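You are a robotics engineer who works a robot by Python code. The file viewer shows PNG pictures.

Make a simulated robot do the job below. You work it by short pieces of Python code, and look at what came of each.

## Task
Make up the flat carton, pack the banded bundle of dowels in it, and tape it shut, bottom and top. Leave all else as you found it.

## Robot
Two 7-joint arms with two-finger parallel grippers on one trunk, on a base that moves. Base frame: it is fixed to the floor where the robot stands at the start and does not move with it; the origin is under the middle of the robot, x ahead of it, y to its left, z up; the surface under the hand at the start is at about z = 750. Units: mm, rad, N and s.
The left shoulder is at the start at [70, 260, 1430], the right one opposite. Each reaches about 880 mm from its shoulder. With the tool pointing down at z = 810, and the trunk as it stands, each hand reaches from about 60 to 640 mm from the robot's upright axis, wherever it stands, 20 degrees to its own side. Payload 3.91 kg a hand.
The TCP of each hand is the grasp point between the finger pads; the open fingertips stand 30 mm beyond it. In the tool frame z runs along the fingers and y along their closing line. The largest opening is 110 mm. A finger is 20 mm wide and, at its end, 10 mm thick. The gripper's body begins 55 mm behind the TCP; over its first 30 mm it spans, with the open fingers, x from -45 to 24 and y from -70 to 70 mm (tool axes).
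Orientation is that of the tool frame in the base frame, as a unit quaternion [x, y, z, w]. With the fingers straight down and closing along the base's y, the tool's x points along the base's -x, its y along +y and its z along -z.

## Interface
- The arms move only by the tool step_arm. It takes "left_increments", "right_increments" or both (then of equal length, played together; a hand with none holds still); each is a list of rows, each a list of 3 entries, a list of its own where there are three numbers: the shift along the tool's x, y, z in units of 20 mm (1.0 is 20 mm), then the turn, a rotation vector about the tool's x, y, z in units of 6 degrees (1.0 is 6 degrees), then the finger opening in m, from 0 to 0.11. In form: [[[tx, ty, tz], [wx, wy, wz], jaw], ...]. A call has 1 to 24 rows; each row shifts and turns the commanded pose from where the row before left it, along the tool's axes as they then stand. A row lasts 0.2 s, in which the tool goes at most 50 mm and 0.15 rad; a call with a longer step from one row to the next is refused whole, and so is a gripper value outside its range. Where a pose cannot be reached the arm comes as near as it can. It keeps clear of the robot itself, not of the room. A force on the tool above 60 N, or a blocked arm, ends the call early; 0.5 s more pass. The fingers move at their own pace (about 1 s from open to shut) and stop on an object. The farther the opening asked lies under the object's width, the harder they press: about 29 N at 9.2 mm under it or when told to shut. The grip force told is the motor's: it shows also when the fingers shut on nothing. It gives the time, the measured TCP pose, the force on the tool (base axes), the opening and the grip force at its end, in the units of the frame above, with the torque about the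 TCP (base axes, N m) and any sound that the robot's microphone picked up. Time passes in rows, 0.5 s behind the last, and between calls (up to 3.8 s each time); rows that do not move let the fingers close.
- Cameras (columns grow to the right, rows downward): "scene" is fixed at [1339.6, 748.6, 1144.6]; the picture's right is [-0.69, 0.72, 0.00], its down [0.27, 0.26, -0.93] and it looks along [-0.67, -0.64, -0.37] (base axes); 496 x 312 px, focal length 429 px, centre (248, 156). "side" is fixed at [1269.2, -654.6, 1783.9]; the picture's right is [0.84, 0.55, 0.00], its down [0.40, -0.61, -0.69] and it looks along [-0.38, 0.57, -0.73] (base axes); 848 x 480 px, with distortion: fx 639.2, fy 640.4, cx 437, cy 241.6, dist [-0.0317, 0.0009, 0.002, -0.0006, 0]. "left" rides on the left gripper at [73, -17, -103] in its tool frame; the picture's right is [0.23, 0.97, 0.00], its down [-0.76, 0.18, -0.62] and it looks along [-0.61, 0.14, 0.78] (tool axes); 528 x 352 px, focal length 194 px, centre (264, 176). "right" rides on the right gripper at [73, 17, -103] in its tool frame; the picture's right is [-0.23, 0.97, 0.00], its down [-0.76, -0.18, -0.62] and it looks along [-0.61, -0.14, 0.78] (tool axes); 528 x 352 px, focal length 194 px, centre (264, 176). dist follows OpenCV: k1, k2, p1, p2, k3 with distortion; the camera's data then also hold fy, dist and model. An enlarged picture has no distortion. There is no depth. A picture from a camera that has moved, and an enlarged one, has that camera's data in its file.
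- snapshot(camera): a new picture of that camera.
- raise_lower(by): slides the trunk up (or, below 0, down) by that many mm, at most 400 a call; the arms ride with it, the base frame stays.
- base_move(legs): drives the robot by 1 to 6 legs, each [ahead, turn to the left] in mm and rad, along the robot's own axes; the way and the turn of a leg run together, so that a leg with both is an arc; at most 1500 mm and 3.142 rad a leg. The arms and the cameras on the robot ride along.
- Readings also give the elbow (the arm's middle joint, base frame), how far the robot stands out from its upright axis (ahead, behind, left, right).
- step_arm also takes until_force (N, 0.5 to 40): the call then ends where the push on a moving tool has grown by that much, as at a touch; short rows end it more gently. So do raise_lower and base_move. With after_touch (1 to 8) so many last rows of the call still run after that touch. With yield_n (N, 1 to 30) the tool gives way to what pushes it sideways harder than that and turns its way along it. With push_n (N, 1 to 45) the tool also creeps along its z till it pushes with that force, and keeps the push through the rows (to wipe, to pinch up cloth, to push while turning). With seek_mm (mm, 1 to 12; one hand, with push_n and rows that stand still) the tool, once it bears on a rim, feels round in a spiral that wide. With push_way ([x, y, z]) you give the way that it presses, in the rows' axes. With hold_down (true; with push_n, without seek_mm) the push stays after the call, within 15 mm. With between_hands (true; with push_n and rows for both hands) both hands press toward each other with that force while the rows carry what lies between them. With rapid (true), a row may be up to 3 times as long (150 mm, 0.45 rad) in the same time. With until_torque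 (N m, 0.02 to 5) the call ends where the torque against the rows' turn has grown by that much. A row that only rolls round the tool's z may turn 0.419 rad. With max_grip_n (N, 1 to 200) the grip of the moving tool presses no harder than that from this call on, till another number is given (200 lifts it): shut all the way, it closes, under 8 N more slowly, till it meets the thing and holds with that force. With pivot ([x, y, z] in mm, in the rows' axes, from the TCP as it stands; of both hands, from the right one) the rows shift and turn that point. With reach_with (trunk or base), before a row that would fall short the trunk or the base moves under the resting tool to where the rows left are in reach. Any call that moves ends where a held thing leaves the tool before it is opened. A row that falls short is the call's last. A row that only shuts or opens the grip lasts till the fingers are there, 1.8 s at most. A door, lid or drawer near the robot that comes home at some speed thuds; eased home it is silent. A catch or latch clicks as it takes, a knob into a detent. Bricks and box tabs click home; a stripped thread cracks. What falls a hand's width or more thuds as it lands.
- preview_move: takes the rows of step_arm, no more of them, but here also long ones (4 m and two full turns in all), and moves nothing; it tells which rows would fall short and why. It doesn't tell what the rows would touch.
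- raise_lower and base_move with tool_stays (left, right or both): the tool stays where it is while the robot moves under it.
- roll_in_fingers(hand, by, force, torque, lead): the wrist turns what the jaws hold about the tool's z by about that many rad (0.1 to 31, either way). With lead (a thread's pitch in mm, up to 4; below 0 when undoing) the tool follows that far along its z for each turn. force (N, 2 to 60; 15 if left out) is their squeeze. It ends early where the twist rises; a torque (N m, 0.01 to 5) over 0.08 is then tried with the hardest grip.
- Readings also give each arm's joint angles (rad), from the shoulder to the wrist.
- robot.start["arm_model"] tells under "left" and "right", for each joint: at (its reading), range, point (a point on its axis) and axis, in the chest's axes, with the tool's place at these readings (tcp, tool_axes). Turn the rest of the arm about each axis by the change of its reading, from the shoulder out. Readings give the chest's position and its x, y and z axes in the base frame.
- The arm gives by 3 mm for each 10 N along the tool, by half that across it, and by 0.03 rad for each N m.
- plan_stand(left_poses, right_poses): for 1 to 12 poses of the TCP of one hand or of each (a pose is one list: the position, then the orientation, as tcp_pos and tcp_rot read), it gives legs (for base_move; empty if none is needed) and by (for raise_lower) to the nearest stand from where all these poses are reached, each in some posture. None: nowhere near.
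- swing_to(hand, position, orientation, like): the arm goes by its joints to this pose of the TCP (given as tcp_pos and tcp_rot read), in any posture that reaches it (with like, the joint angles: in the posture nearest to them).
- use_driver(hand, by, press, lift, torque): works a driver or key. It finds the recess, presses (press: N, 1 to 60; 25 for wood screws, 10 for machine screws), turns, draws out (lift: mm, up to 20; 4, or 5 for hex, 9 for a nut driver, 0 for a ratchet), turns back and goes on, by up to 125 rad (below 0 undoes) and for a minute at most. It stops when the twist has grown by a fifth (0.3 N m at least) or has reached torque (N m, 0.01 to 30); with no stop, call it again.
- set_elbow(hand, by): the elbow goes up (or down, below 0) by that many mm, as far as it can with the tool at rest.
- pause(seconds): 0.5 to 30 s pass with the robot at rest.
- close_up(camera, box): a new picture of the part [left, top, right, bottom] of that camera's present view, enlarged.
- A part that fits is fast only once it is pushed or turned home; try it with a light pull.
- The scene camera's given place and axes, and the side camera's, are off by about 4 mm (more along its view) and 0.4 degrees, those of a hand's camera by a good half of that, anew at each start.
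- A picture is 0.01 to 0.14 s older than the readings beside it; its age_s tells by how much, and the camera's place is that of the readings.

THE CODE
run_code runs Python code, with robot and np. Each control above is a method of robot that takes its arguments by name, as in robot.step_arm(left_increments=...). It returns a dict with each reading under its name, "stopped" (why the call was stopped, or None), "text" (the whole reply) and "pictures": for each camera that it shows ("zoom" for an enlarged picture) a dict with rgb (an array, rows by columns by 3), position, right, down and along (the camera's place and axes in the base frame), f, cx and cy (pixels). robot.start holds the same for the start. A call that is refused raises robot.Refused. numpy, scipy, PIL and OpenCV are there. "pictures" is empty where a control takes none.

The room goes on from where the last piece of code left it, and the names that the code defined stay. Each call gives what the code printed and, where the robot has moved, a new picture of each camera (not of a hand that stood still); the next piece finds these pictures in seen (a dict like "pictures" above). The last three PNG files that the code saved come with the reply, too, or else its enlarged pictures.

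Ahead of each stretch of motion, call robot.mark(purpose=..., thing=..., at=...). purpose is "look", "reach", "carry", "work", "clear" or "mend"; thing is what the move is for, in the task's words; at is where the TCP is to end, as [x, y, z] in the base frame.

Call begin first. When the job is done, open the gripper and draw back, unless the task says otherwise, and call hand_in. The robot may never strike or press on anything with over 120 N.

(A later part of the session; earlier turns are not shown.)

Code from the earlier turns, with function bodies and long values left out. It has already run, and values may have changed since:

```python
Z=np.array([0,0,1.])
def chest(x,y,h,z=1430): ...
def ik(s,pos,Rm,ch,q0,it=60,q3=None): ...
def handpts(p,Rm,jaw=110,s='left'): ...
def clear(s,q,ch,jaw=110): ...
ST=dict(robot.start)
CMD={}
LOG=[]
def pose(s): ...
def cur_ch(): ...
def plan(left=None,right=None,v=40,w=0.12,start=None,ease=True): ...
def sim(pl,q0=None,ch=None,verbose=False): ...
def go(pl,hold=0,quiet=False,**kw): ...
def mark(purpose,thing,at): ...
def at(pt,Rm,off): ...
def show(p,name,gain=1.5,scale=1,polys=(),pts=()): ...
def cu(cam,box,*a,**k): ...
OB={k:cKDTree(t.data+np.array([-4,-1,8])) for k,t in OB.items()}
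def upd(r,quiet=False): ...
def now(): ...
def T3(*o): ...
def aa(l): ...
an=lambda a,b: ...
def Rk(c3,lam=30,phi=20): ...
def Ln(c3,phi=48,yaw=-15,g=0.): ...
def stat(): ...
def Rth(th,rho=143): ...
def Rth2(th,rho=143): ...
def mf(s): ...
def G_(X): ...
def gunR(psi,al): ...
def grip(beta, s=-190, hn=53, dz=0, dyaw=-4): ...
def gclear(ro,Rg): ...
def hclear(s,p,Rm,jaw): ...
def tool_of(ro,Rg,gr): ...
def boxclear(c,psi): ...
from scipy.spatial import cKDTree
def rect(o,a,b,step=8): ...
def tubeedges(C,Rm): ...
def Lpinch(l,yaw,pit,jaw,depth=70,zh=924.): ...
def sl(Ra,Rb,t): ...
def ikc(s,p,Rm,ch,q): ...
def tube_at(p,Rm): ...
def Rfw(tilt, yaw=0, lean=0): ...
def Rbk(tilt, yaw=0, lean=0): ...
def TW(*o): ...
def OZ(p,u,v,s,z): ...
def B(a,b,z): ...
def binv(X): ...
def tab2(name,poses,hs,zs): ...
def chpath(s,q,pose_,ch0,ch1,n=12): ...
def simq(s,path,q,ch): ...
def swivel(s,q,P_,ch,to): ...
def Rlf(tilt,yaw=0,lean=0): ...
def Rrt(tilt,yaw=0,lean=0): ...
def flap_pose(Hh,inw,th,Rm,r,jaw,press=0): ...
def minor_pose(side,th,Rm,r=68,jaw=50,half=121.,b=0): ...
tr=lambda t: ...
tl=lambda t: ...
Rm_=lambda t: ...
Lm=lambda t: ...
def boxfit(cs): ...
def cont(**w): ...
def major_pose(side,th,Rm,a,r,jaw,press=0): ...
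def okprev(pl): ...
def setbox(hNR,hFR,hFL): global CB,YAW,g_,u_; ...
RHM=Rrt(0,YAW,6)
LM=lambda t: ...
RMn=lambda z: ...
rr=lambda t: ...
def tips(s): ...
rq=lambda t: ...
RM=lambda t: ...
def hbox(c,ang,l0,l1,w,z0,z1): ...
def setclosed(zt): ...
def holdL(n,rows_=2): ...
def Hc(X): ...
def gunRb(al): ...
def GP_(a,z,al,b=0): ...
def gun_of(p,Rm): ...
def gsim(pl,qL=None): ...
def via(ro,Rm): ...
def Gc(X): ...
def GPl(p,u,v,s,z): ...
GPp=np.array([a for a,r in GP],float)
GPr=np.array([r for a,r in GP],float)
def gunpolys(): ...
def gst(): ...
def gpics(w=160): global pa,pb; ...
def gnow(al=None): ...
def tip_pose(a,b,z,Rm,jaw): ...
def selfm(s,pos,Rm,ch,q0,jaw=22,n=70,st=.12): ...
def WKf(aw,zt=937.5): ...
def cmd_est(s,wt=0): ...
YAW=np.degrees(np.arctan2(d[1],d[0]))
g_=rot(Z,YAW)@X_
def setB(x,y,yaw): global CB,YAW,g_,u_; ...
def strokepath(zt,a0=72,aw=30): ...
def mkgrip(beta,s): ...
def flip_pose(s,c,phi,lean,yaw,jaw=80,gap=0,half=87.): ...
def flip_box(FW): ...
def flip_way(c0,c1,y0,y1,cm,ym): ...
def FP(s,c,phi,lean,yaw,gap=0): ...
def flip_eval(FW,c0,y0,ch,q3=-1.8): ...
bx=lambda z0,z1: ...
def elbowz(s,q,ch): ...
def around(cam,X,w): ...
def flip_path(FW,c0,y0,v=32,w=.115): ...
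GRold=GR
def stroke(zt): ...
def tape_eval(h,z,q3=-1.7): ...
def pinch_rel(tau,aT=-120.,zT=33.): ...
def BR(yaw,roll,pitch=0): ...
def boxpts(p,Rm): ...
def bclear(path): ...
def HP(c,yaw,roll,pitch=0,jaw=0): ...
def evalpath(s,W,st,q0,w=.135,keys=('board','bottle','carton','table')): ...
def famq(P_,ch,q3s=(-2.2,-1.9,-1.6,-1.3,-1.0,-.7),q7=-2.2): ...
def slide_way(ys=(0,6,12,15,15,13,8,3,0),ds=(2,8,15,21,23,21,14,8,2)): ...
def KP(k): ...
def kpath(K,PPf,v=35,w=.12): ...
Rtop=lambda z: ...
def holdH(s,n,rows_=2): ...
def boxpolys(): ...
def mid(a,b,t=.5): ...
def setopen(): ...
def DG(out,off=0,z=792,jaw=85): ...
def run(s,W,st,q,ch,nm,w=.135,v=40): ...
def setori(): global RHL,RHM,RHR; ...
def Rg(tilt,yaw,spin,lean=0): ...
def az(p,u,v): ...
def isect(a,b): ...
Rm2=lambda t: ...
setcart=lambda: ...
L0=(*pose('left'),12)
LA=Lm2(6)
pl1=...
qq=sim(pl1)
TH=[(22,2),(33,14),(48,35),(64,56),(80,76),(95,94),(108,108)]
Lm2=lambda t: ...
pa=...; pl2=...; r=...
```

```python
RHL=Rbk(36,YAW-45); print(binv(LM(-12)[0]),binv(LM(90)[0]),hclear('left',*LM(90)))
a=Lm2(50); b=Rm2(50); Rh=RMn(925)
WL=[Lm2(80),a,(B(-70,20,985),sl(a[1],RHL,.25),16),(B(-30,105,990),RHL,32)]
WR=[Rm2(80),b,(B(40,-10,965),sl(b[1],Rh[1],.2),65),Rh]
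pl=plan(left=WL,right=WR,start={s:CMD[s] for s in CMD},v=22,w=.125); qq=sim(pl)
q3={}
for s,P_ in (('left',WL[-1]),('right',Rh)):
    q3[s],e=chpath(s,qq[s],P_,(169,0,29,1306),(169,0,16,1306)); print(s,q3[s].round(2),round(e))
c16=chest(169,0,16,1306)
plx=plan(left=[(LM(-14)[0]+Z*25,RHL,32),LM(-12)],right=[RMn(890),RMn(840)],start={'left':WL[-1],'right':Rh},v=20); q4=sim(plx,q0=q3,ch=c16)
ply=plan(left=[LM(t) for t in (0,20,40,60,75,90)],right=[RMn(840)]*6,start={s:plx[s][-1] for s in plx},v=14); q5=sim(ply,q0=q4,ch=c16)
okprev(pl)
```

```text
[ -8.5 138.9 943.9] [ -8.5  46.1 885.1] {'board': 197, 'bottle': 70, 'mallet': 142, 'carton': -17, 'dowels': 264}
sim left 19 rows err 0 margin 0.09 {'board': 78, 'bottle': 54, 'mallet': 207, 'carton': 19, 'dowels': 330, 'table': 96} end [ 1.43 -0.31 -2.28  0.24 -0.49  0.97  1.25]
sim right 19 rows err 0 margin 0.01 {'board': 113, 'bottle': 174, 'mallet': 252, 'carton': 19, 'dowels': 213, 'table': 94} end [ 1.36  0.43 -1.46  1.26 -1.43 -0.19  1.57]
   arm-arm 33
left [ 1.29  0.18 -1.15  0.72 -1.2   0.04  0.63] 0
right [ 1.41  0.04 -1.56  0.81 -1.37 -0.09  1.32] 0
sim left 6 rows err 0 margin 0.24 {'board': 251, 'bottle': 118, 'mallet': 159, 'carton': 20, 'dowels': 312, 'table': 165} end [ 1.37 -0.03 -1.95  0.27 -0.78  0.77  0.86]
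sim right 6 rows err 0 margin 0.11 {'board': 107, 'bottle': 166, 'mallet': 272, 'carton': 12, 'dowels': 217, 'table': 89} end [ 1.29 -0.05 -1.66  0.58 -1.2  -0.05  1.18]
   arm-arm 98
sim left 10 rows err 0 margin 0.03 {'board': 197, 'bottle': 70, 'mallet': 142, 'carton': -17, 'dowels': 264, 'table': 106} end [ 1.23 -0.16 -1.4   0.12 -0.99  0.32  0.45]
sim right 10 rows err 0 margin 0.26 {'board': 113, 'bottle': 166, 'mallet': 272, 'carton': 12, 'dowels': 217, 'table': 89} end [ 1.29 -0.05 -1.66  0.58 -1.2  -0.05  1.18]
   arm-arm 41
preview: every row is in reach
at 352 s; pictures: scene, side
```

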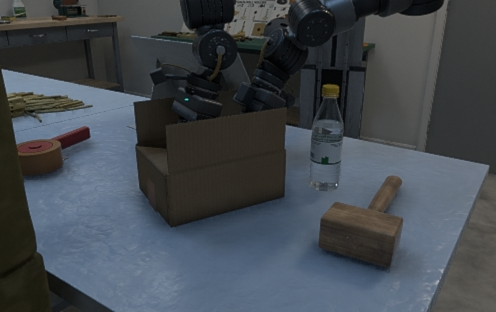

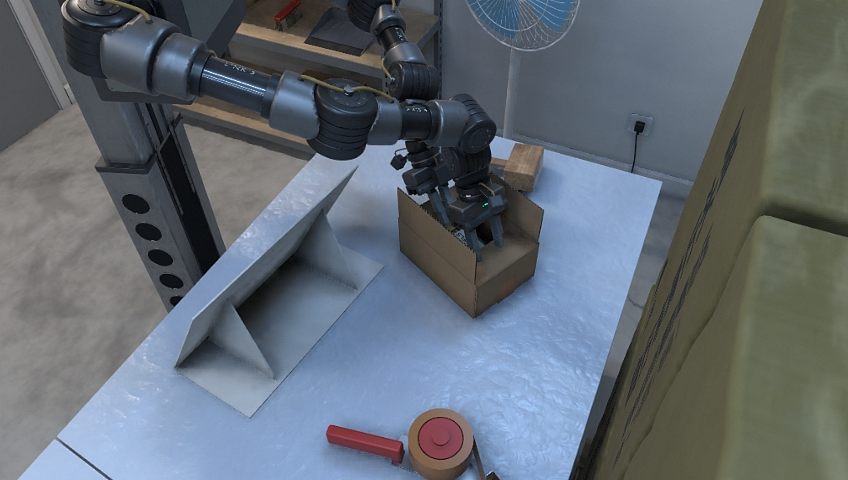

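```python
for i in (90,93,94,99,100,101,105,107): print(i,np.round(LOG[i]['right_joint angles'],2),np.round(LOG[i]['right_elbow']),np.round(LOG[i]['chest position']),round(np.degrees(LOG[i]['robot x, y, heading'][2])))
svc=OB['carton']; zt=855.5; setclosed(zt)
def stroke(zt,a0=76,ae=42): return [GP_(134,zt-50,a0),GP_(134,zt,73),GP_(122,zt+12,72),GP_(60,zt+12,70),GP_(0,zt+12,70),GP_(-60,zt+12,66),GP_(-95,zt+12,57),GP_(-122,zt+12,48),GP_(-136,zt-5,ae+1),GP_(-134,zt-52,ae)]
for be,s_ in [(52,8),(45,10)]:
  GR=mkgrip(be,s_); S=stroke(zt); path=plan(right=S[1:],start={'right':S[0]},v=12,w=.04)['right']; print('beta',be,{k:min(hclear('right',p,Rm,22)[k] for p,Rm,j in path) for k in ('board','bottle')})
  for h in (12,16,20):
    for z in (1260,1285,1306,1330):
        ch=chest(169,-1,h,z); q,e=ik('right',S[0][0],S[0][1],ch,[1.3,.2,-1.7,.8,0,.3,.3],q3=-1.7)
        q_,mm,me,qs=simq('right',path,q,ch); qs=np.array(qs)
        print('  ',h,z,'e%d m%.2f st%.2f q4min %.2f'%(max(me,e),mm,np.abs(np.diff(qs,axis=0)).max(),qs[:,3].min()),min(clear('right',a,ch,22)['board'] for a in qs[::2]),'q6min %.2f'%qs[:,5].min(),qs[len(qs)*2//3].round(1),q_.round(1))
GR=GRold; OB['carton']=svc
```

```text
90 [ 1.37  0.22 -1.32  0.52 -0.8   0.33  0.6 ] [ 690. -145. 1279.] [ 167.   -2. 1347.] 20
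93 [ 1.36  0.39 -1.18  1.06 -0.87  0.04  0.85] [ 699. -211. 1279.] [ 166.   -2. 1344.] 20
94 [ 1.28  0.45 -1.13  1.35 -0.87 -0.13  0.98] [ 694. -237. 1259.] [ 166.   -2. 1344.] 20
99 [ 0.77  0.11 -1.88  1.82  0.84 -0.85 -0.58] [ 526. -233. 1139.] [ 166.   -2. 1418.] 7
100 [ 0.71  0.06 -1.92  1.82  1.01 -0.84 -0.78] [ 507. -213. 1124.] [ 167.   -2. 1418.] 7
101 [ 0.61  0.02 -2.    1.72  1.13 -0.7  -0.9 ] [ 476. -206. 1106.] [ 165.   -3. 1420.] 7
105 [ 0.59  0.04 -1.99  1.62  1.04 -0.66 -0.75] [ 469. -210. 1100.] [ 167.   -2. 1420.] 7
107 [ 0.78  0.19 -1.56  1.86  0.   -0.91  0.23] [ 540. -259. 1150.] [ 168.   -2. 1420.] 7
beta 52 {'board': 45, 'bottle': 60}
   12 1260 e67 m0.01 st0.19 q4min 1.11 45 q6min -1.34 [ 1.6  0.1 -1.7  2.1 -0.9 -1.   1.9] [ 1.7 -0.4 -2.3  2.1 -1.5 -1.3  3. ]
   12 1285 e122 m0.01 st1.06 q4min 1.08 45 q6min -1.60 [ 1.6  0.1 -1.7  2.  -0.9 -1.   1.8] [ 1.1 -0.2 -1.7  1.9 -1.5 -1.6  2. ]
   12 1306 e62 m0.01 st0.57 q4min 1.05 45 q6min -1.58 [ 1.5  0.1 -1.7  2.  -0.8 -1.1  1.6] [ 1.2 -0.2 -1.9  1.9 -1.4 -1.5  2.2]
   12 1330 e0 m0.15 st0.07 q4min 1.01 45 q6min -1.53 [ 1.4  0.2 -1.8  2.  -0.6 -1.1  1.5] [ 1.4 -0.3 -2.2  1.9 -0.7 -1.5  1.8]
   16 1260 e51 m0.01 st0.20 q4min 1.23 45 q6min -1.28 [ 1.7  0.1 -1.8  2.1 -1.  -1.   2.1] [ 1.7 -0.4 -2.3  2.1 -1.5 -1.3  3. ]
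   16 1285 e53 m0.01 st0.27 q4min 1.20 28 q6min -1.33 [ 1.6  0.2 -1.8  2.1 -1.  -1.1  1.9] [ 1.7 -0.4 -2.4  1.9 -1.5 -1.2  3. ]
   16 1306 e54 m0.01 st1.00 q4min 1.17 34 q6min -1.66 [ 1.5  0.2 -1.8  2.1 -0.9 -1.1  1.8] [ 1.1 -0.1 -1.7  1.9 -1.5 -1.7  2. ]
   16 1330 e0 m0.23 st0.15 q4min 1.13 45 q6min -1.64 [ 1.4  0.2 -1.8  2.1 -0.7 -1.1  1.5] [ 1.2 -0.2 -2.   1.9 -1.2 -1.6  2.1]
   20 1260 e45 m0.01 st0.22 q4min 1.33 45 q6min -1.21 [ 1.7  0.2 -1.8  2.2 -1.1 -1.   2.3] [ 1.7 -0.4 -2.3  2.1 -1.5 -1.2  3. ]
   20 1285 e45 m0.01 st0.28 q4min 1.30 45 q6min -1.28 [ 1.6  0.2 -1.8  2.2 -1.1 -1.1  2.1] [ 1.6 -0.4 -2.3  2.  -1.5 -1.3  3. ]
   20 1306 e44 m0.01 st0.38 q4min 1.28 43 q6min -1.29 [ 1.5  0.2 -1.8  2.1 -1.  -1.1  2. ] [ 1.6 -0.4 -2.4  1.9 -1.5 -1.2  3. ]
   20 1330 e0 m0.01 st0.40 q4min 1.24 18 q6min -1.74 [ 1.4  0.3 -1.8  2.1 -0.8 -1.2  1.7] [ 1.  -0.  -1.8  1.9 -1.5 -1.7  2. ]
beta 45 {'board': 58, 'bottle': 60}
   12 1260 e34 m0.01 st0.13 q4min 1.06 58 q6min -1.17 [ 1.7 -0.  -1.7  2.  -1.2 -0.9  2.2] [ 1.6 -0.4 -2.1  1.9 -1.5 -1.2  2.6]
   12 1285 e32 m0.01 st0.15 q4min 1.03 58 q6min -1.24 [ 1.6  0.  -1.7  2.  -1.2 -0.9  2.1] [ 1.5 -0.4 -2.1  1.8 -1.5 -1.2  2.5]
   12 1306 e29 m0.01 st0.17 q4min 1.00 58 q6min -1.29 [ 1.6  0.  -1.7  2.  -1.1 -1.   2. ] [ 1.4 -0.4 -2.1  1.8 -1.5 -1.3  2.5]
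   12 1330 e25 m0.01 st0.58 q4min 0.96 58 q6min -1.62 [ 1.5  0.  -1.7  2.  -1.  -1.   1.9] [ 1.  -0.2 -1.8  1.8 -1.4 -1.6  2. ]
   16 1260 e60 m0.01 st0.13 q4min 1.18 58 q6min -1.12 [ 1.7  0.  -1.8  2.1 -1.2 -0.9  2.3] [ 1.7 -0.4 -2.2  2.1 -1.5 -1.1  3. ]
   16 1285 e38 m0.01 st0.15 q4min 1.16 58 q6min -1.17 [ 1.7  0.  -1.8  2.1 -1.2 -0.9  2.3] [ 1.6 -0.4 -2.2  1.9 -1.5 -1.2  2.7]
   16 1306 e37 m0.01 st0.18 q4min 1.13 58 q6min -1.23 [ 1.6  0.1 -1.8  2.  -1.2 -1.   2.2] [ 1.5 -0.4 -2.2  1.8 -1.5 -1.2  2.7]
   16 1330 e34 m0.01 st0.21 q4min 1.10 58 q6min -1.29 [ 1.5  0.1 -1.8  2.  -1.2 -1.1  2.1] [ 1.4 -0.4 -2.2  1.8 -1.5 -1.3  2.6]
   20 1260 e51 m0.01 st0.14 q4min 1.29 58 q6min -1.06 [ 1.8  0.1 -1.8  2.2 -1.3 -0.9  2.5] [ 1.8 -0.4 -2.2  2.1 -1.5 -1.1  3. ]
   20 1285 e52 m0.01 st0.16 q4min 1.27 58 q6min -1.13 [ 1.7  0.1 -1.8  2.1 -1.3 -1.   2.4] [ 1.7 -0.4 -2.3  2.  -1.5 -1.1  3. ]
   20 1306 e52 m0.01 st0.18 q4min 1.25 58 q6min -1.18 [ 1.6  0.1 -1.8  2.1 -1.3 -1.   2.4] [ 1.6 -0.4 -2.3  2.  -1.5 -1.2  3. ]
   20 1330 e52 m0.01 st0.22 q4min 1.21 58 q6min -1.24 [ 1.5  0.1 -1.8  2.1 -1.3 -1.1  2.3] [ 1.5 -0.4 -2.4  1.9 -1.5 -1.2  3. ]
at 352 s; pictures: none, as the robot has not moved
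```

```python
svc=OB['carton']; setclosed(zt)
GR=mkgrip(52,8); S=stroke(zt); path=plan(right=S[1:],start={'right':S[0]},v=12,w=.04)['right']
for h in (4,8,12):
    for z in (1340,1360,1380,1400):
        ch=chest(169,-1,h,z); o=[]
        for q3 in (-1.3,-1.8):
            q,e=ik('right',S[0][0],S[0][1],ch,[1.3,.2,q3,.8,0,.3,.3],q3=q3)
            q_,mm,me,qs=simq('right',path,q,ch); qs=np.array(qs)
            o.append('e%d m%.2f st%.2f q4min %.2f b%d q6min %.2f q5max %.1f'%(max(me,e),mm,np.abs(np.diff(qs,axis=0)).max(),qs[:,3].min(),min(clear('right',a,ch,22)['board'] for a in qs[::2]),qs[:,5].min(),qs[:,4].max()))
        print('  ',h,z,' | '.join(o))
def gunpts_(P_):
    ro,Rg_=gun_of(P_[0],P_[1]); H=handpts(P_[0],P_[1],22,'right')
    return np.vstack([ro+GPp@Rg_.T,[a for a,r_ in H]]),np.r_[GPr,[r_ for a,r_ in H]]
GA=[gunpts_(p) for p in path if binv(gun_of(p[0],p[1])[0])[0]>=55]; GB=[gunpts_(p) for p in path]
def lgap(P_,GG):
    L=handpts(P_[0],P_[1],P_[2],'left')+[(P_[0]-190*P_[1][:,2],48),(P_[0]-140*P_[1][:,2],38)]; a=np.array([x for x,r_ in L]); ra=np.array([r_ for x,r_ in L])
    return round(min((np.linalg.norm(a[:,None]-P[None],axis=2)-ra[:,None]-r_[None]).min() for P,r_ in GG))
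def lq(P_,h,z):
    q,e=ik('left',P_[0],P_[1],chest(169,-1,h,z),[1.2,.1,-1.6,.9,-.8,0,.9],q3=-1.6); return '%.2f'%q[3] if e<1 else ' -- '
for nm,b,GG,j,opts in [('seam',0,GA,32,[(0,36,-50),(-20,36,-50),(-30,40,-45),(-30,42,-35),(-45,40,-35),(-45,45,-25),(-60,40,-20)]),('side',64,GB,56,[(-28,36,-72),(-28,40,-60),(-10,40,-60),(-10,45,-50),(-28,45,-50),(10,48,-45),(-45,36,-72)])]:
    for a,t,d in opts:
        P_=tip_pose(a,b,zt,Rbk(t,YAW+d),j); print(nm,(a,t,d),'bottle',hclear('left',*P_)['bottle'],'gun',lgap(P_,GG),[[lq(P_,h,z) for z in (1270,1360,1380,1400)] for h in (4,8,12)])
GR=GRold; OB['carton']=svc
```

```text
4 1340 e0 m0.04 st0.32 q4min 0.49 b45 q6min -1.39 q5max 0.2 | e0 m0.01 st0.08 q4min 0.65 b45 q6min -1.39 q5max -0.1
   4 1360 e0 m0.19 st0.26 q4min 0.22 b45 q6min -1.31 q5max 1.0 | e0 m0.01 st0.09 q4min 0.57 b45 q6min -1.38 q5max 0.1
   4 1380 e305 m0.01 st1.68 q4min 0.04 b-33 q6min -0.23 q5max -0.6 | e0 m0.23 st0.55 q4min 0.46 b45 q6min -1.30 q5max 1.0
   4 1400 e303 m0.01 st1.28 q4min 0.04 b-36 q6min -0.19 q5max -0.3 | e299 m0.01 st1.40 q4min 0.04 b-28 q6min -0.17 q5max -0.3
   8 1340 e0 m0.01 st0.55 q4min 0.76 b45 q6min -1.45 q5max 0.1 | e0 m0.01 st0.50 q4min 0.85 b45 q6min -1.45 q5max -0.3
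   8 1360 e0 m0.01 st0.40 q4min 0.70 b45 q6min -1.44 q5max 0.4 | e0 m0.01 st0.40 q4min 0.79 b45 q6min -1.44 q5max -0.1
   8 1380 e0 m0.27 st0.34 q4min 0.63 b45 q6min -1.31 q5max 1.2 | e0 m0.01 st0.08 q4min 0.73 b45 q6min -1.42 q5max 0.3
   8 1400 e0 m0.28 st0.23 q4min 0.52 b45 q6min -1.26 q5max 1.1 | e0 m0.28 st0.37 q4min 0.65 b45 q6min -1.27 q5max 1.1
   12 1340 e0 m0.10 st0.24 q4min 0.94 b45 q6min -1.51 q5max -0.1 | e0 m0.10 st0.19 q4min 1.00 b45 q6min -1.52 q5max -0.3
   12 1360 e0 m0.07 st0.24 q4min 0.89 b45 q6min -1.50 q5max 0.3 | e0 m0.07 st0.24 q4min 0.95 b45 q6min -1.50 q5max -0.2
   12 1380 e0 m0.01 st0.40 q4min 0.83 b45 q6min -1.34 q5max 1.5 | e0 m0.01 st0.47 q4min 0.90 b45 q6min -1.48 q5max 0.1
   12 1400 e0 m0.12 st0.27 q4min 0.77 b45 q6min -1.29 q5max 1.3 | e0 m0.12 st0.40 q4min 0.84 b45 q6min -1.30 q5max 1.3
seam (0, 36, -50) bottle 75 gun 23 [['1.18', '0.90', '0.81', '0.70'], ['1.05', '0.73', '0.60', '0.38'], ['0.90', '0.41', ' -- ', ' -- ']]
seam (-20, 36, -50) bottle 56 gun 43 [['1.29', '1.04', '0.96', '0.87'], ['1.18', '0.90', '0.81', '0.70'], ['1.05', '0.72', '0.59', '0.36']]
seam (-30, 40, -45) bottle 33 gun 54 [['1.41', '1.18', '1.11', '1.03'], ['1.32', '1.07', '0.99', '0.90'], ['1.21', '0.94', '0.85', '0.74']]
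seam (-30, 42, -35) bottle 21 gun 56 [['1.52', '1.29', '1.23', '1.15'], ['1.43', '1.20', '1.13', '1.05'], ['1.34', '1.09', '1.02', '0.93']]
seam (-45, 40, -35) bottle 11 gun 71 [['1.57', '1.35', '1.29', '1.22'], ['1.49', '1.26', '1.20', '1.12'], ['1.40', '1.16', '1.09', '1.01']]
seam (-45, 45, -25) bottle 8 gun 74 [['1.67', '1.44', '1.38', '1.31'], ['1.59', '1.36', '1.30', '1.23'], ['1.51', '1.28', '1.21', '1.14']]
seam (-60, 40, -20) bottle 17 gun 90 [['1.72', '1.51', '1.45', '1.39'], ['1.65', '1.44', '1.38', '1.31'], ['1.57', '1.35', '1.29', '1.23']]
side (-28, 36, -72) bottle 94 gun 14 [['0.75', ' -- ', ' -- ', ' -- '], [' -- ', ' -- ', ' -- ', ' -- '], [' -- ', ' -- ', ' -- ', ' -- ']]
side (-28, 40, -60) bottle 82 gun 9 [['1.05', '0.70', '0.54', ' -- '], ['0.90', ' -- ', ' -- ', ' -- '], ['0.69', ' -- ', ' -- ', ' -- ']]
side (-10, 40, -60) bottle 100 gun 9 [['0.92', '0.31', ' -- ', ' -- '], ['0.73', ' -- ', ' -- ', ' -- '], [' -- ', ' -- ', ' -- ', ' -- ']]
side (-10, 45, -50) bottle 76 gun 6 [['1.14', '0.82', '0.71', '0.55'], ['1.01', '0.61', '0.39', ' -- '], ['0.86', ' -- ', ' -- ', ' -- ']]
side (-28, 45, -50) bottle 61 gun 6 [['1.23', '0.95', '0.86', '0.75'], ['1.12', '0.79', '0.68', '0.50'], ['0.99', '0.57', ' -- ', ' -- ']]
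side (10, 48, -45) bottle 79 gun 5 [['1.11', '0.78', '0.66', '0.49'], ['0.99', '0.57', '0.24', ' -- '], ['0.83', ' -- ', ' -- ', ' -- ']]
side (-45, 36, -72) bottle 78 gun 14 [['0.92', ' -- ', ' -- ', ' -- '], ['0.70', ' -- ', ' -- ', ' -- '], [' -- ', ' -- ', ' -- ', ' -- ']]
at 352 s; pictures: none, as the robot has not moved
```

```python
RHL=Rbk(37,YAW-48); LM=lambda t: major_pose(1,t,RHL,-2,rr(t),32)
Rh=RMn(955)
WL=[Lm2(80),a_:=Lm2(50),(B(-80,15,990),sl(a_[1],RHL,.2),16),(B(-60,85,1020),sl(a_[1],RHL,.75),28)]
b_=Rm2(50); Rh2=(at(B(0,-38,955),Rrt(0,YAW,12),[0,0,30]),Rrt(0,YAW,12),108)
WR=[Rm2(80),b_,(B(40,-10,965),sl(b_[1],Rh2[1],.2),65),Rh2]
pl=plan(left=WL,right=WR,start={s:CMD[s] for s in CMD},v=22,w=.125); qq=sim(pl)
if okprev(pl):
    mark('reach','long top flaps',RMn(840)[0]); r=go(pl); now()
    pa=cu('side',around('side',B(0,0,870),300),'a.png',0,1.4,1.5); show(pa,'a.png',1.4,1.5,polys=bx(750,852))
```

```text
sim left 19 rows err 0 margin 0.30 {'board': 78, 'bottle': 62, 'mallet': 207, 'carton': 19, 'dowels': 330, 'table': 96} end [ 1.47 -0.01 -1.62  0.88 -0.91  0.25  1.12]
sim right 19 rows err 0 margin 0.01 {'board': 115, 'bottle': 176, 'mallet': 252, 'carton': 19, 'dowels': 213, 'table': 95} end [ 1.35  0.52 -1.37  1.41 -1.42 -0.21  1.62]
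   arm-arm 42
preview: every row is in reach
l [ 780.9  242.6 1018. ] F [ 0.4 -0.6  0.2] T [-0.03 -0.01 -0.02] gap 28.0 0.1 q [ 1.47 -0.02 -1.64  0.88 -0.9   0.27  1.12]
r [804.2 100.6 982.5] F [-0.5 -0.8 -0.1] T [ 0.03 -0.02  0.03] gap 106.7 0.0 q [ 1.49  0.53 -1.65  1.46 -1.23 -0.09  1.7 ]
   err l [-0.9  0.4 -2. ] 0.7 deg
   err r [ 0.4 -0.9 -1.8] 0.2 deg
{'left': {'board': 209, 'bottle': 88, 'mallet': 242, 'carton': 51, 'dowels': 370, 'table': 238}, 'right': {'board': 114, 'bottle': 182, 'mallet': 309, 'carton': 38, 'dowels': 260, 'table': 201}}
at 356 s; pictures: scene, right, left, side, a.png
```

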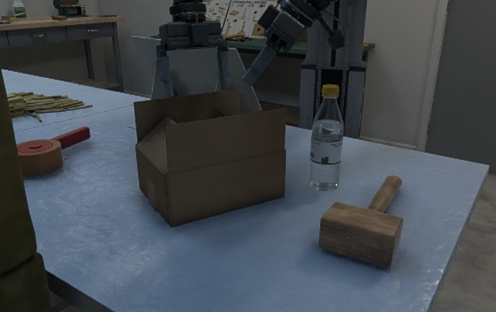

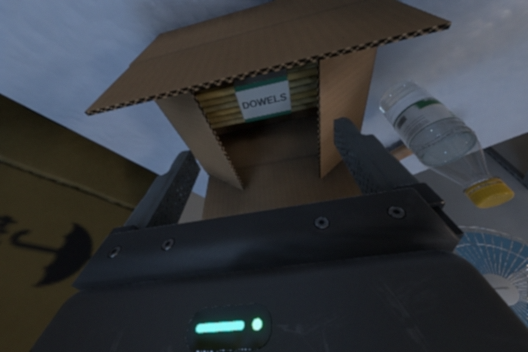

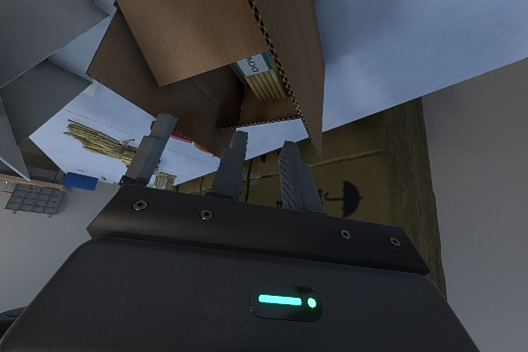

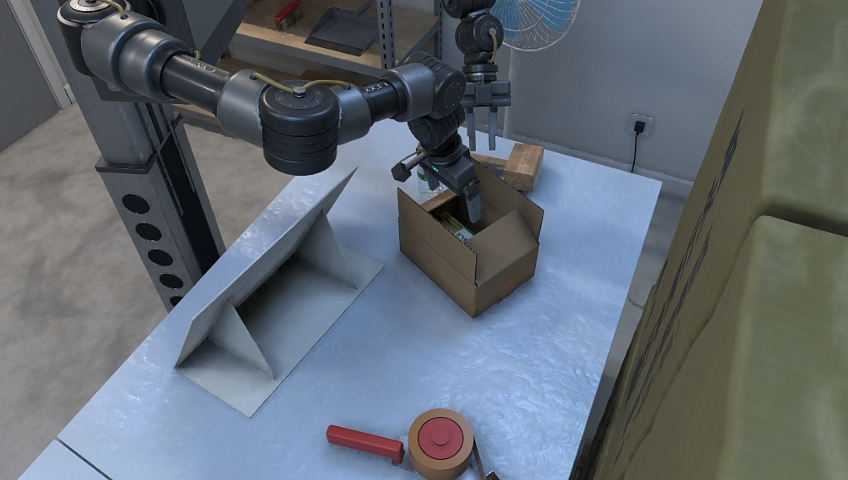

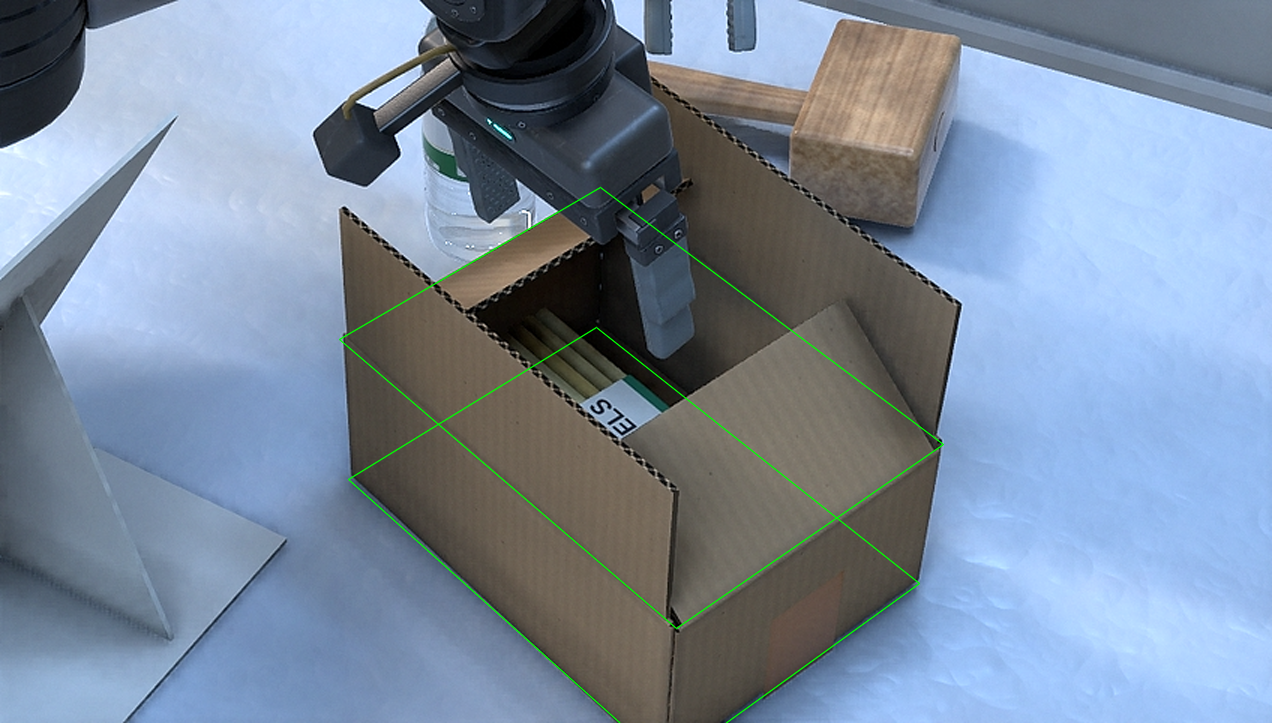

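```python
r=robot.base_move(legs=[[0,float(np.radians(-13.5))]],tool_stays='both'); upd(r)
r=robot.raise_lower(by=-35); upd(r); now(); print(ST['robot x, y, heading'],cur_ch()[0]); print(tips('right'))
pa=cu('side',around('side',B(0,0,870),300),'a.png',0,1.4,1.5)
pb=cu('scene',around('scene',B(0,0,860),220),'b.png',0,2,2.5)
pc=cu('right',[60,0,480,280],'c.png',0,1.6,2)
```

```text
l [ 780.2  246.  1017.4] F [ 0.1  0.5 -0.7] T [-0.04  0.01 -0.01] gap 28.0 0.0 q [ 1.43  0.4  -1.55  1.31 -0.9   0.07  1.27]
r [802.7 104.6 982.8] F [ 0.  -0.5  0. ] T [ 0.01 -0.01  0.04] gap 106.7 0.0 q [ 1.51  0.14 -1.71  1.09 -1.2   0.03  1.5 ]
l [780.7 245.8 982.3] F [ 0.6 -0.7 -0.4] T [-0.01 -0.06  0.  ] gap 28.0 0.0 q [ 1.43  0.4  -1.55  1.31 -0.9   0.07  1.28]
r [803.4 102.5 949. ] F [-0.2  0.2 -0.5] T [ 0.02  0.   -0.01] gap 106.7 0.1 q [ 1.51  0.14 -1.71  1.09 -1.2   0.03  1.5 ]
{'left': {'board': 206, 'bottle': 63, 'mallet': 215, 'carton': 20, 'dowels': 356, 'table': 205}, 'right': {'board': 104, 'bottle': 172, 'mallet': 292, 'carton': 32, 'dowels': 244, 'table': 167}}
[168.0, -0.2, 0.269] [ 169.1   -1.7 1270.9]
[[52.9, -46.8, 917.9], [62.9, -46.8, 918.0], [-53.8, -46.6, 917.2], [-63.8, -46.6, 917.1]]
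at 361 s; pictures: scene, right, left, side, a.png, b.png, c.png
```

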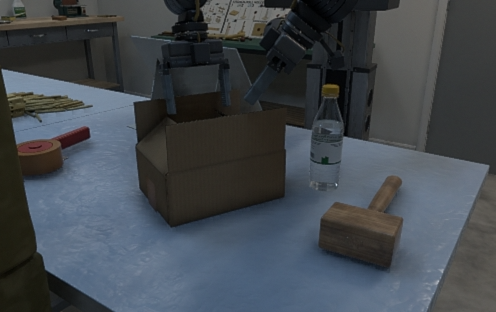

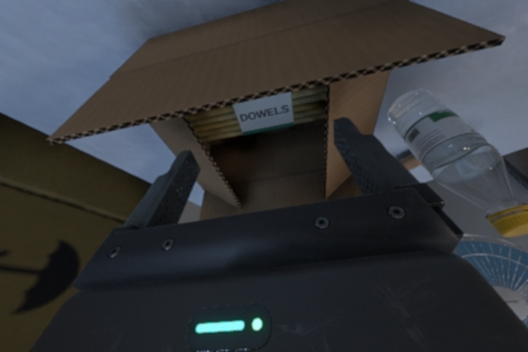

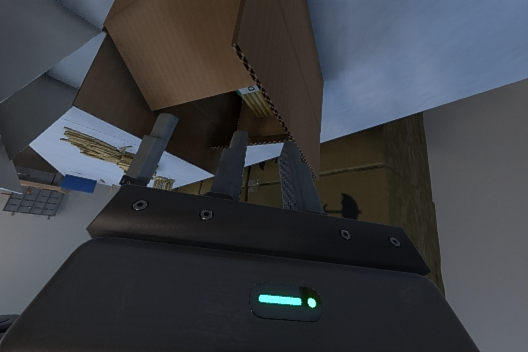

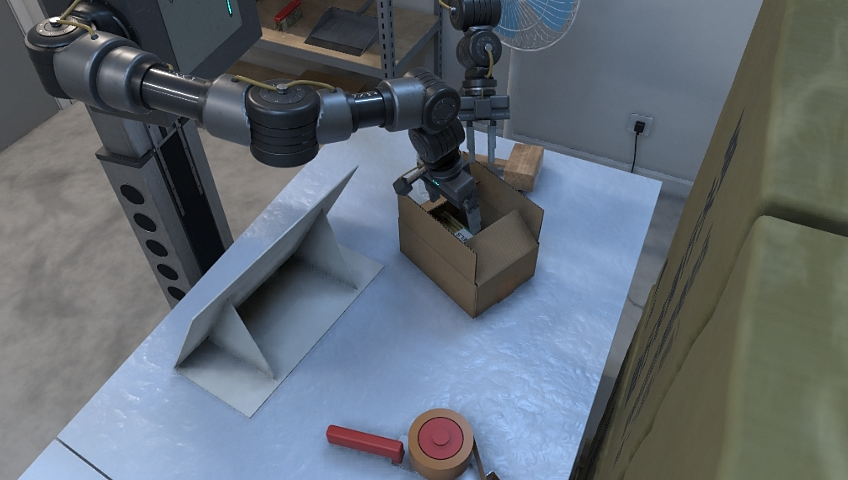

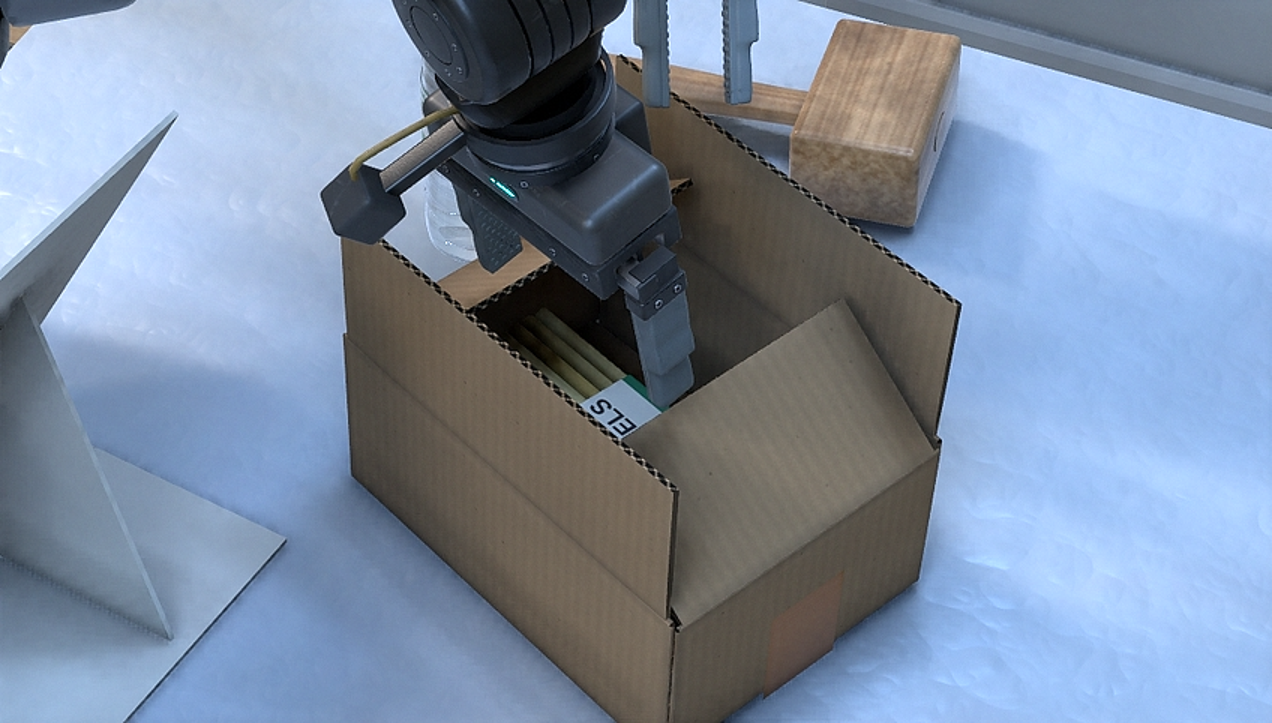

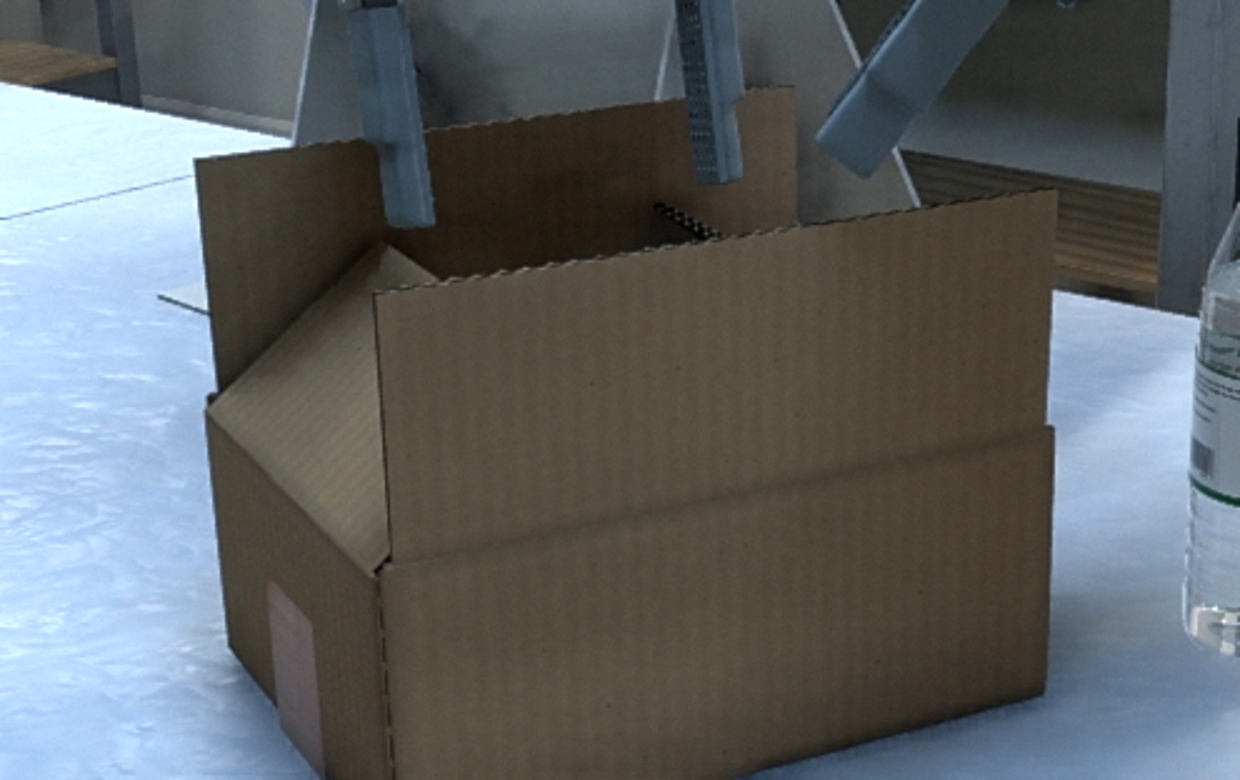

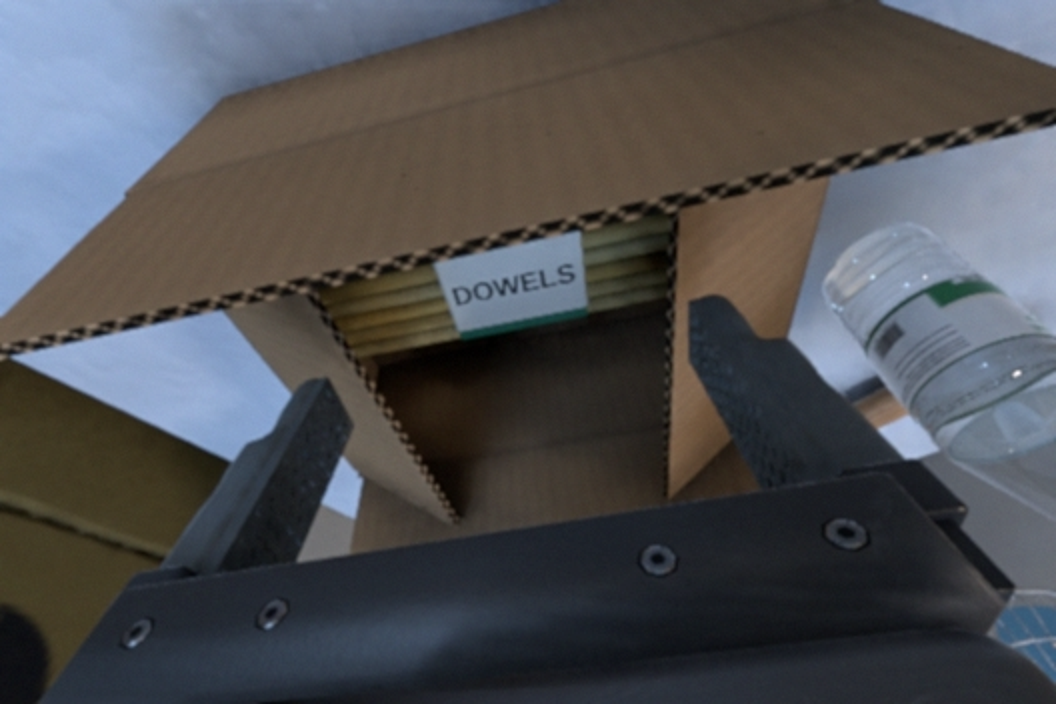

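```python
X,e=TW((pa,844,298,1.5),(pc,452,523,2)); print('far edge',binv(X),e)
X,e=TW((pa,690,180,1.5),(pc,668,497,2)); print('near edge',binv(X),e)
for nm,o in dict(FRh=((pa,674,623,1.5),(pb,209,398,2.5)),FLh=((pa,940,440,1.5),(pb,383,566,2.5)),NLtop=((pa,617,55,1.5),(pb,1056,189,2.5)),FLtop=((pa,959,303,1.5),(pb,376,293,2.5)),FRtop=((pa,676,488,1.5),(pb,196,160,2.5))).items():
    X,e=TW(*o); print(nm,binv(X),e)
print(binv(OZ(pa,344,335,1.5,853)),binv(OZ(pb,1054,427,2.5,853)))
plx=plan(left=[(LM(-14)[0]+Z*32,RHL,32),LM(-10)],right=[RMn(890),RMn(840)],v=16); q4=sim(plx)
ply=plan(left=[LM(t) for t in (0,20,40,60,75,90)],right=[RMn(840)]*6,start={s:plx[s][-1] for s in plx},v=14); q5=sim(ply,q0=q4)
```

```text
far edge [ 56.   80.5 901.7] [2.0, 2.0]
near edge [-55.5  85.7 901.3] [0.4, 0.4]
FRh [120.3 -86.4 853. ] [0.4, 0.4]
FLh [120.1  87.1 853.3] [0.1, 0.1]
NLtop [-118.1   92.1  938.9] [0.5, 0.5]
FLtop [116.5  89.5 938.8] [0.4, 0.4]
FRtop [116.4 -86.6 939.3] [0.6, 0.6]
[-122.  -84.  853.] [-122.1   89.6  853. ]
sim left 9 rows err 0 margin 0.51 {'board': 219, 'bottle': 74, 'mallet': 158, 'carton': 16, 'dowels': 315, 'table': 167} end [ 1.45  0.12 -1.83  0.55 -0.85  0.65  0.84]
sim right 9 rows err 0 margin 0.22 {'board': 105, 'bottle': 166, 'mallet': 272, 'carton': 12, 'dowels': 217, 'table': 89} end [ 1.41 -0.03 -1.85  0.75 -1.16  0.11  1.37]
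   arm-arm 99
sim left 10 rows err 0 margin 0.51 {'board': 199, 'bottle': 69, 'mallet': 137, 'carton': -16, 'dowels': 268, 'table': 107} end [ 1.31  0.11 -1.68  0.77 -0.79  0.34  0.91]
sim right 10 rows err 0 margin 0.30 {'board': 113, 'bottle': 166, 'mallet': 272, 'carton': 12, 'dowels': 217, 'table': 89} end [ 1.41 -0.03 -1.85  0.75 -1.16  0.11  1.37]
   arm-arm 45
at 361 s; pictures: none, as the robot has not moved
```

```python
RMn=lambda z: (at(B(0.3,-38,z),RHM,[0,0,30]),RHM,110)
plx=plan(left=[(LM(-16)[0]+Z*32,RHL,32),LM(-12)],right=[RMn(890),RMn(840)],v=14)
mark('work','short top flaps',RMn(840)[0]); r=go(plx); print(tips('right'),tips('left'))
pa=cu('side',around('side',B(0,0,870),300),'a.png',0,1.4,1.5); show(pa,'a.png',1.4,1.5,polys=bx(750,852))
```

```text
l [841.2 282.9 942.1] F [-0.2 -0.1  0. ] T [-0.06  0.02 -0.02] gap 31.1 0.1 q [ 1.44  0.11 -1.84  0.52 -0.85  0.67  0.84]
r [804.7 106.9 871.2] F [ 0.5 -0.7  6.1] T [-0.07 -0.02  0.01] gap 110.2 0.4 q [ 1.41 -0.03 -1.83  0.73 -1.18  0.1   1.35]
   err l [ 0.4  1.2 -1.7] 0.4 deg
   err r [-0.2  2.5  1.4] 0.2 deg
[[54.4, -25.6, 842.3], [54.4, -45.5, 840.2], [64.4, -25.6, 842.3], [64.4, -45.5, 840.2], [-55.8, -25.8, 842.5], [-55.8, -45.7, 840.4], [-65.8, -25.9, 842.5], [-65.8, -45.8, 840.4]] [[-18.8, 122.4, 912.2], [-26.2, 115.7, 912.2], [4.3, 143.3, 912.2], [11.7, 150.0, 912.1]]
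at 363 s; pictures: scene, right, left, side, a.png
```

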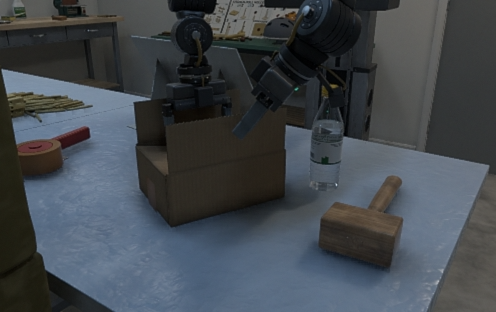

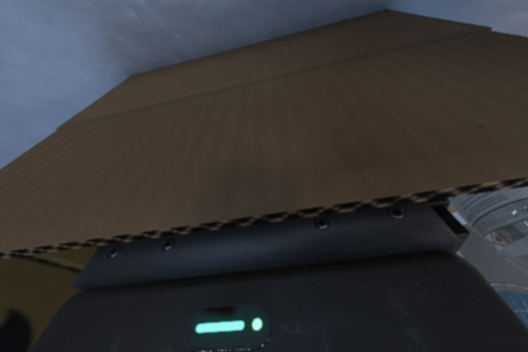

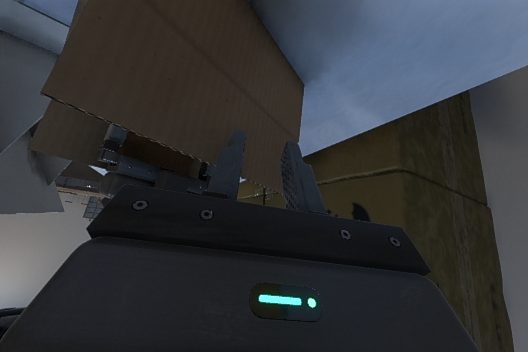

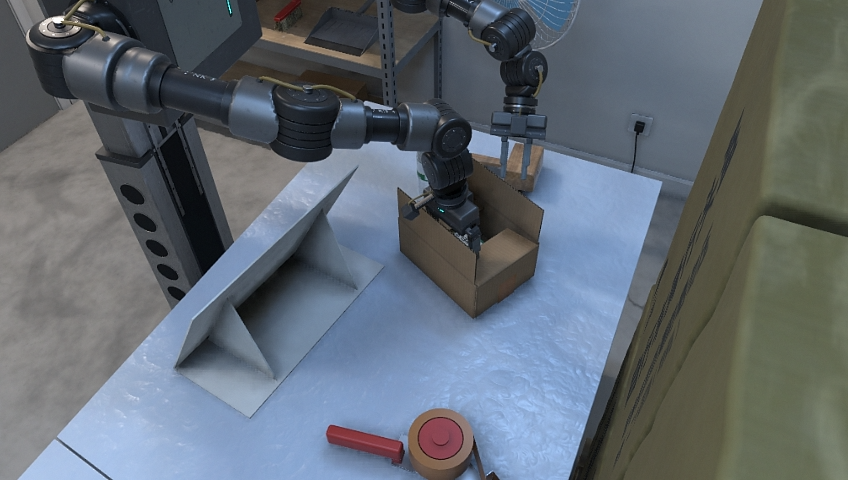

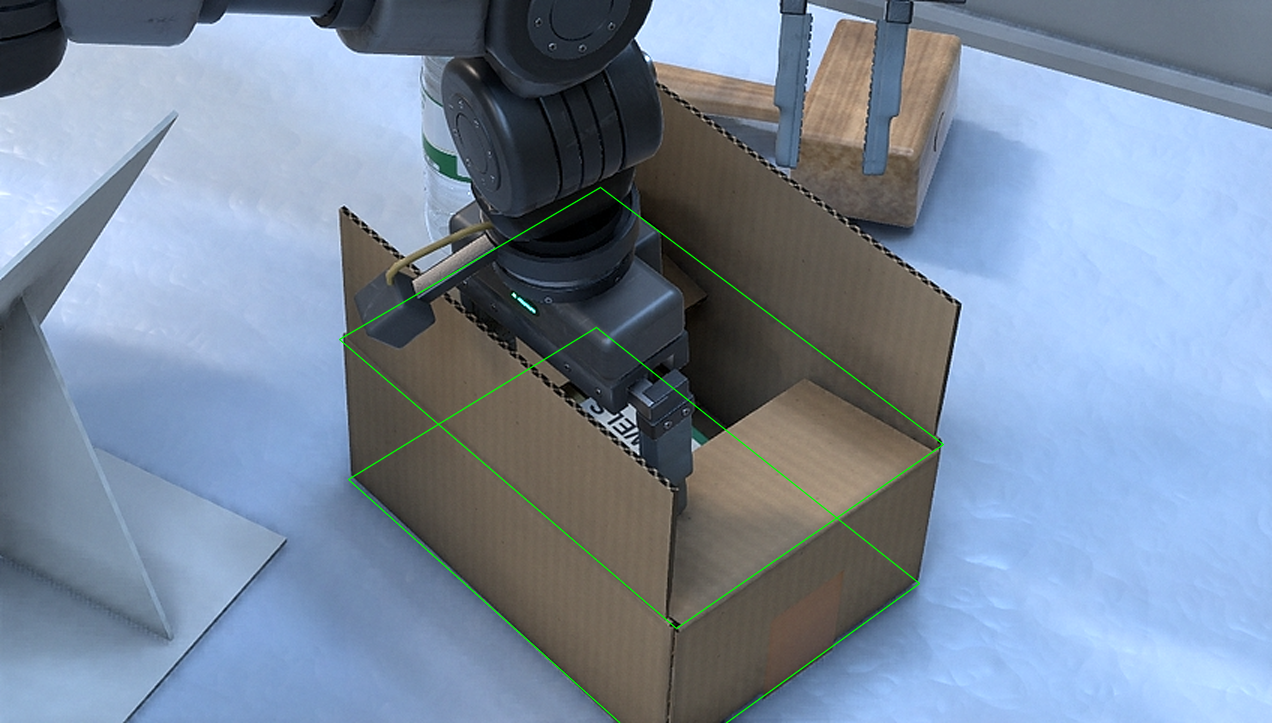

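```python
mark('work','left long top flap',LM(90)[0])
ply=plan(left=[LM(t) for t in (0,20,40,60,75,90)],v=12); r=go(ply); print(tips('right')[0],tips('left'))
pa=cu('side',around('side',B(0,0,870),300),'a.png',0,1.4,1.5); show(pa,'a.png',1.4,1.5,polys=bx(750,853))
pb=cu('scene',around('scene',B(0,0,850),240),'b.png',0,2,2.5); show(pb,'b.png',2,2.5,polys=bx(750,853))
```

```text
l [816.  192.6 888.4] F [-0.6  2.6  4.7] T [ 0.02  0.07 -0.07] gap 32.6 0.0 q [ 1.32  0.11 -1.67  0.77 -0.81  0.33  0.9 ]
r [804.3 106.8 870.8] F [ 0.6 -0.1  5.4] T [-0.03 -0.03  0.08] gap 110.2 0.6 q [ 1.41 -0.04 -1.84  0.73 -1.18  0.11  1.35]
   err l [0.8 0.3 3.4] 0.4 deg
[54.1, -25.9, 842.0] [[-18.8, 28.5, 858.3], [-26.3, 21.9, 858.3], [5.5, 50.2, 858.4], [12.9, 56.9, 858.5]]
at 366 s; pictures: scene, left, side, a.png, b.png
```

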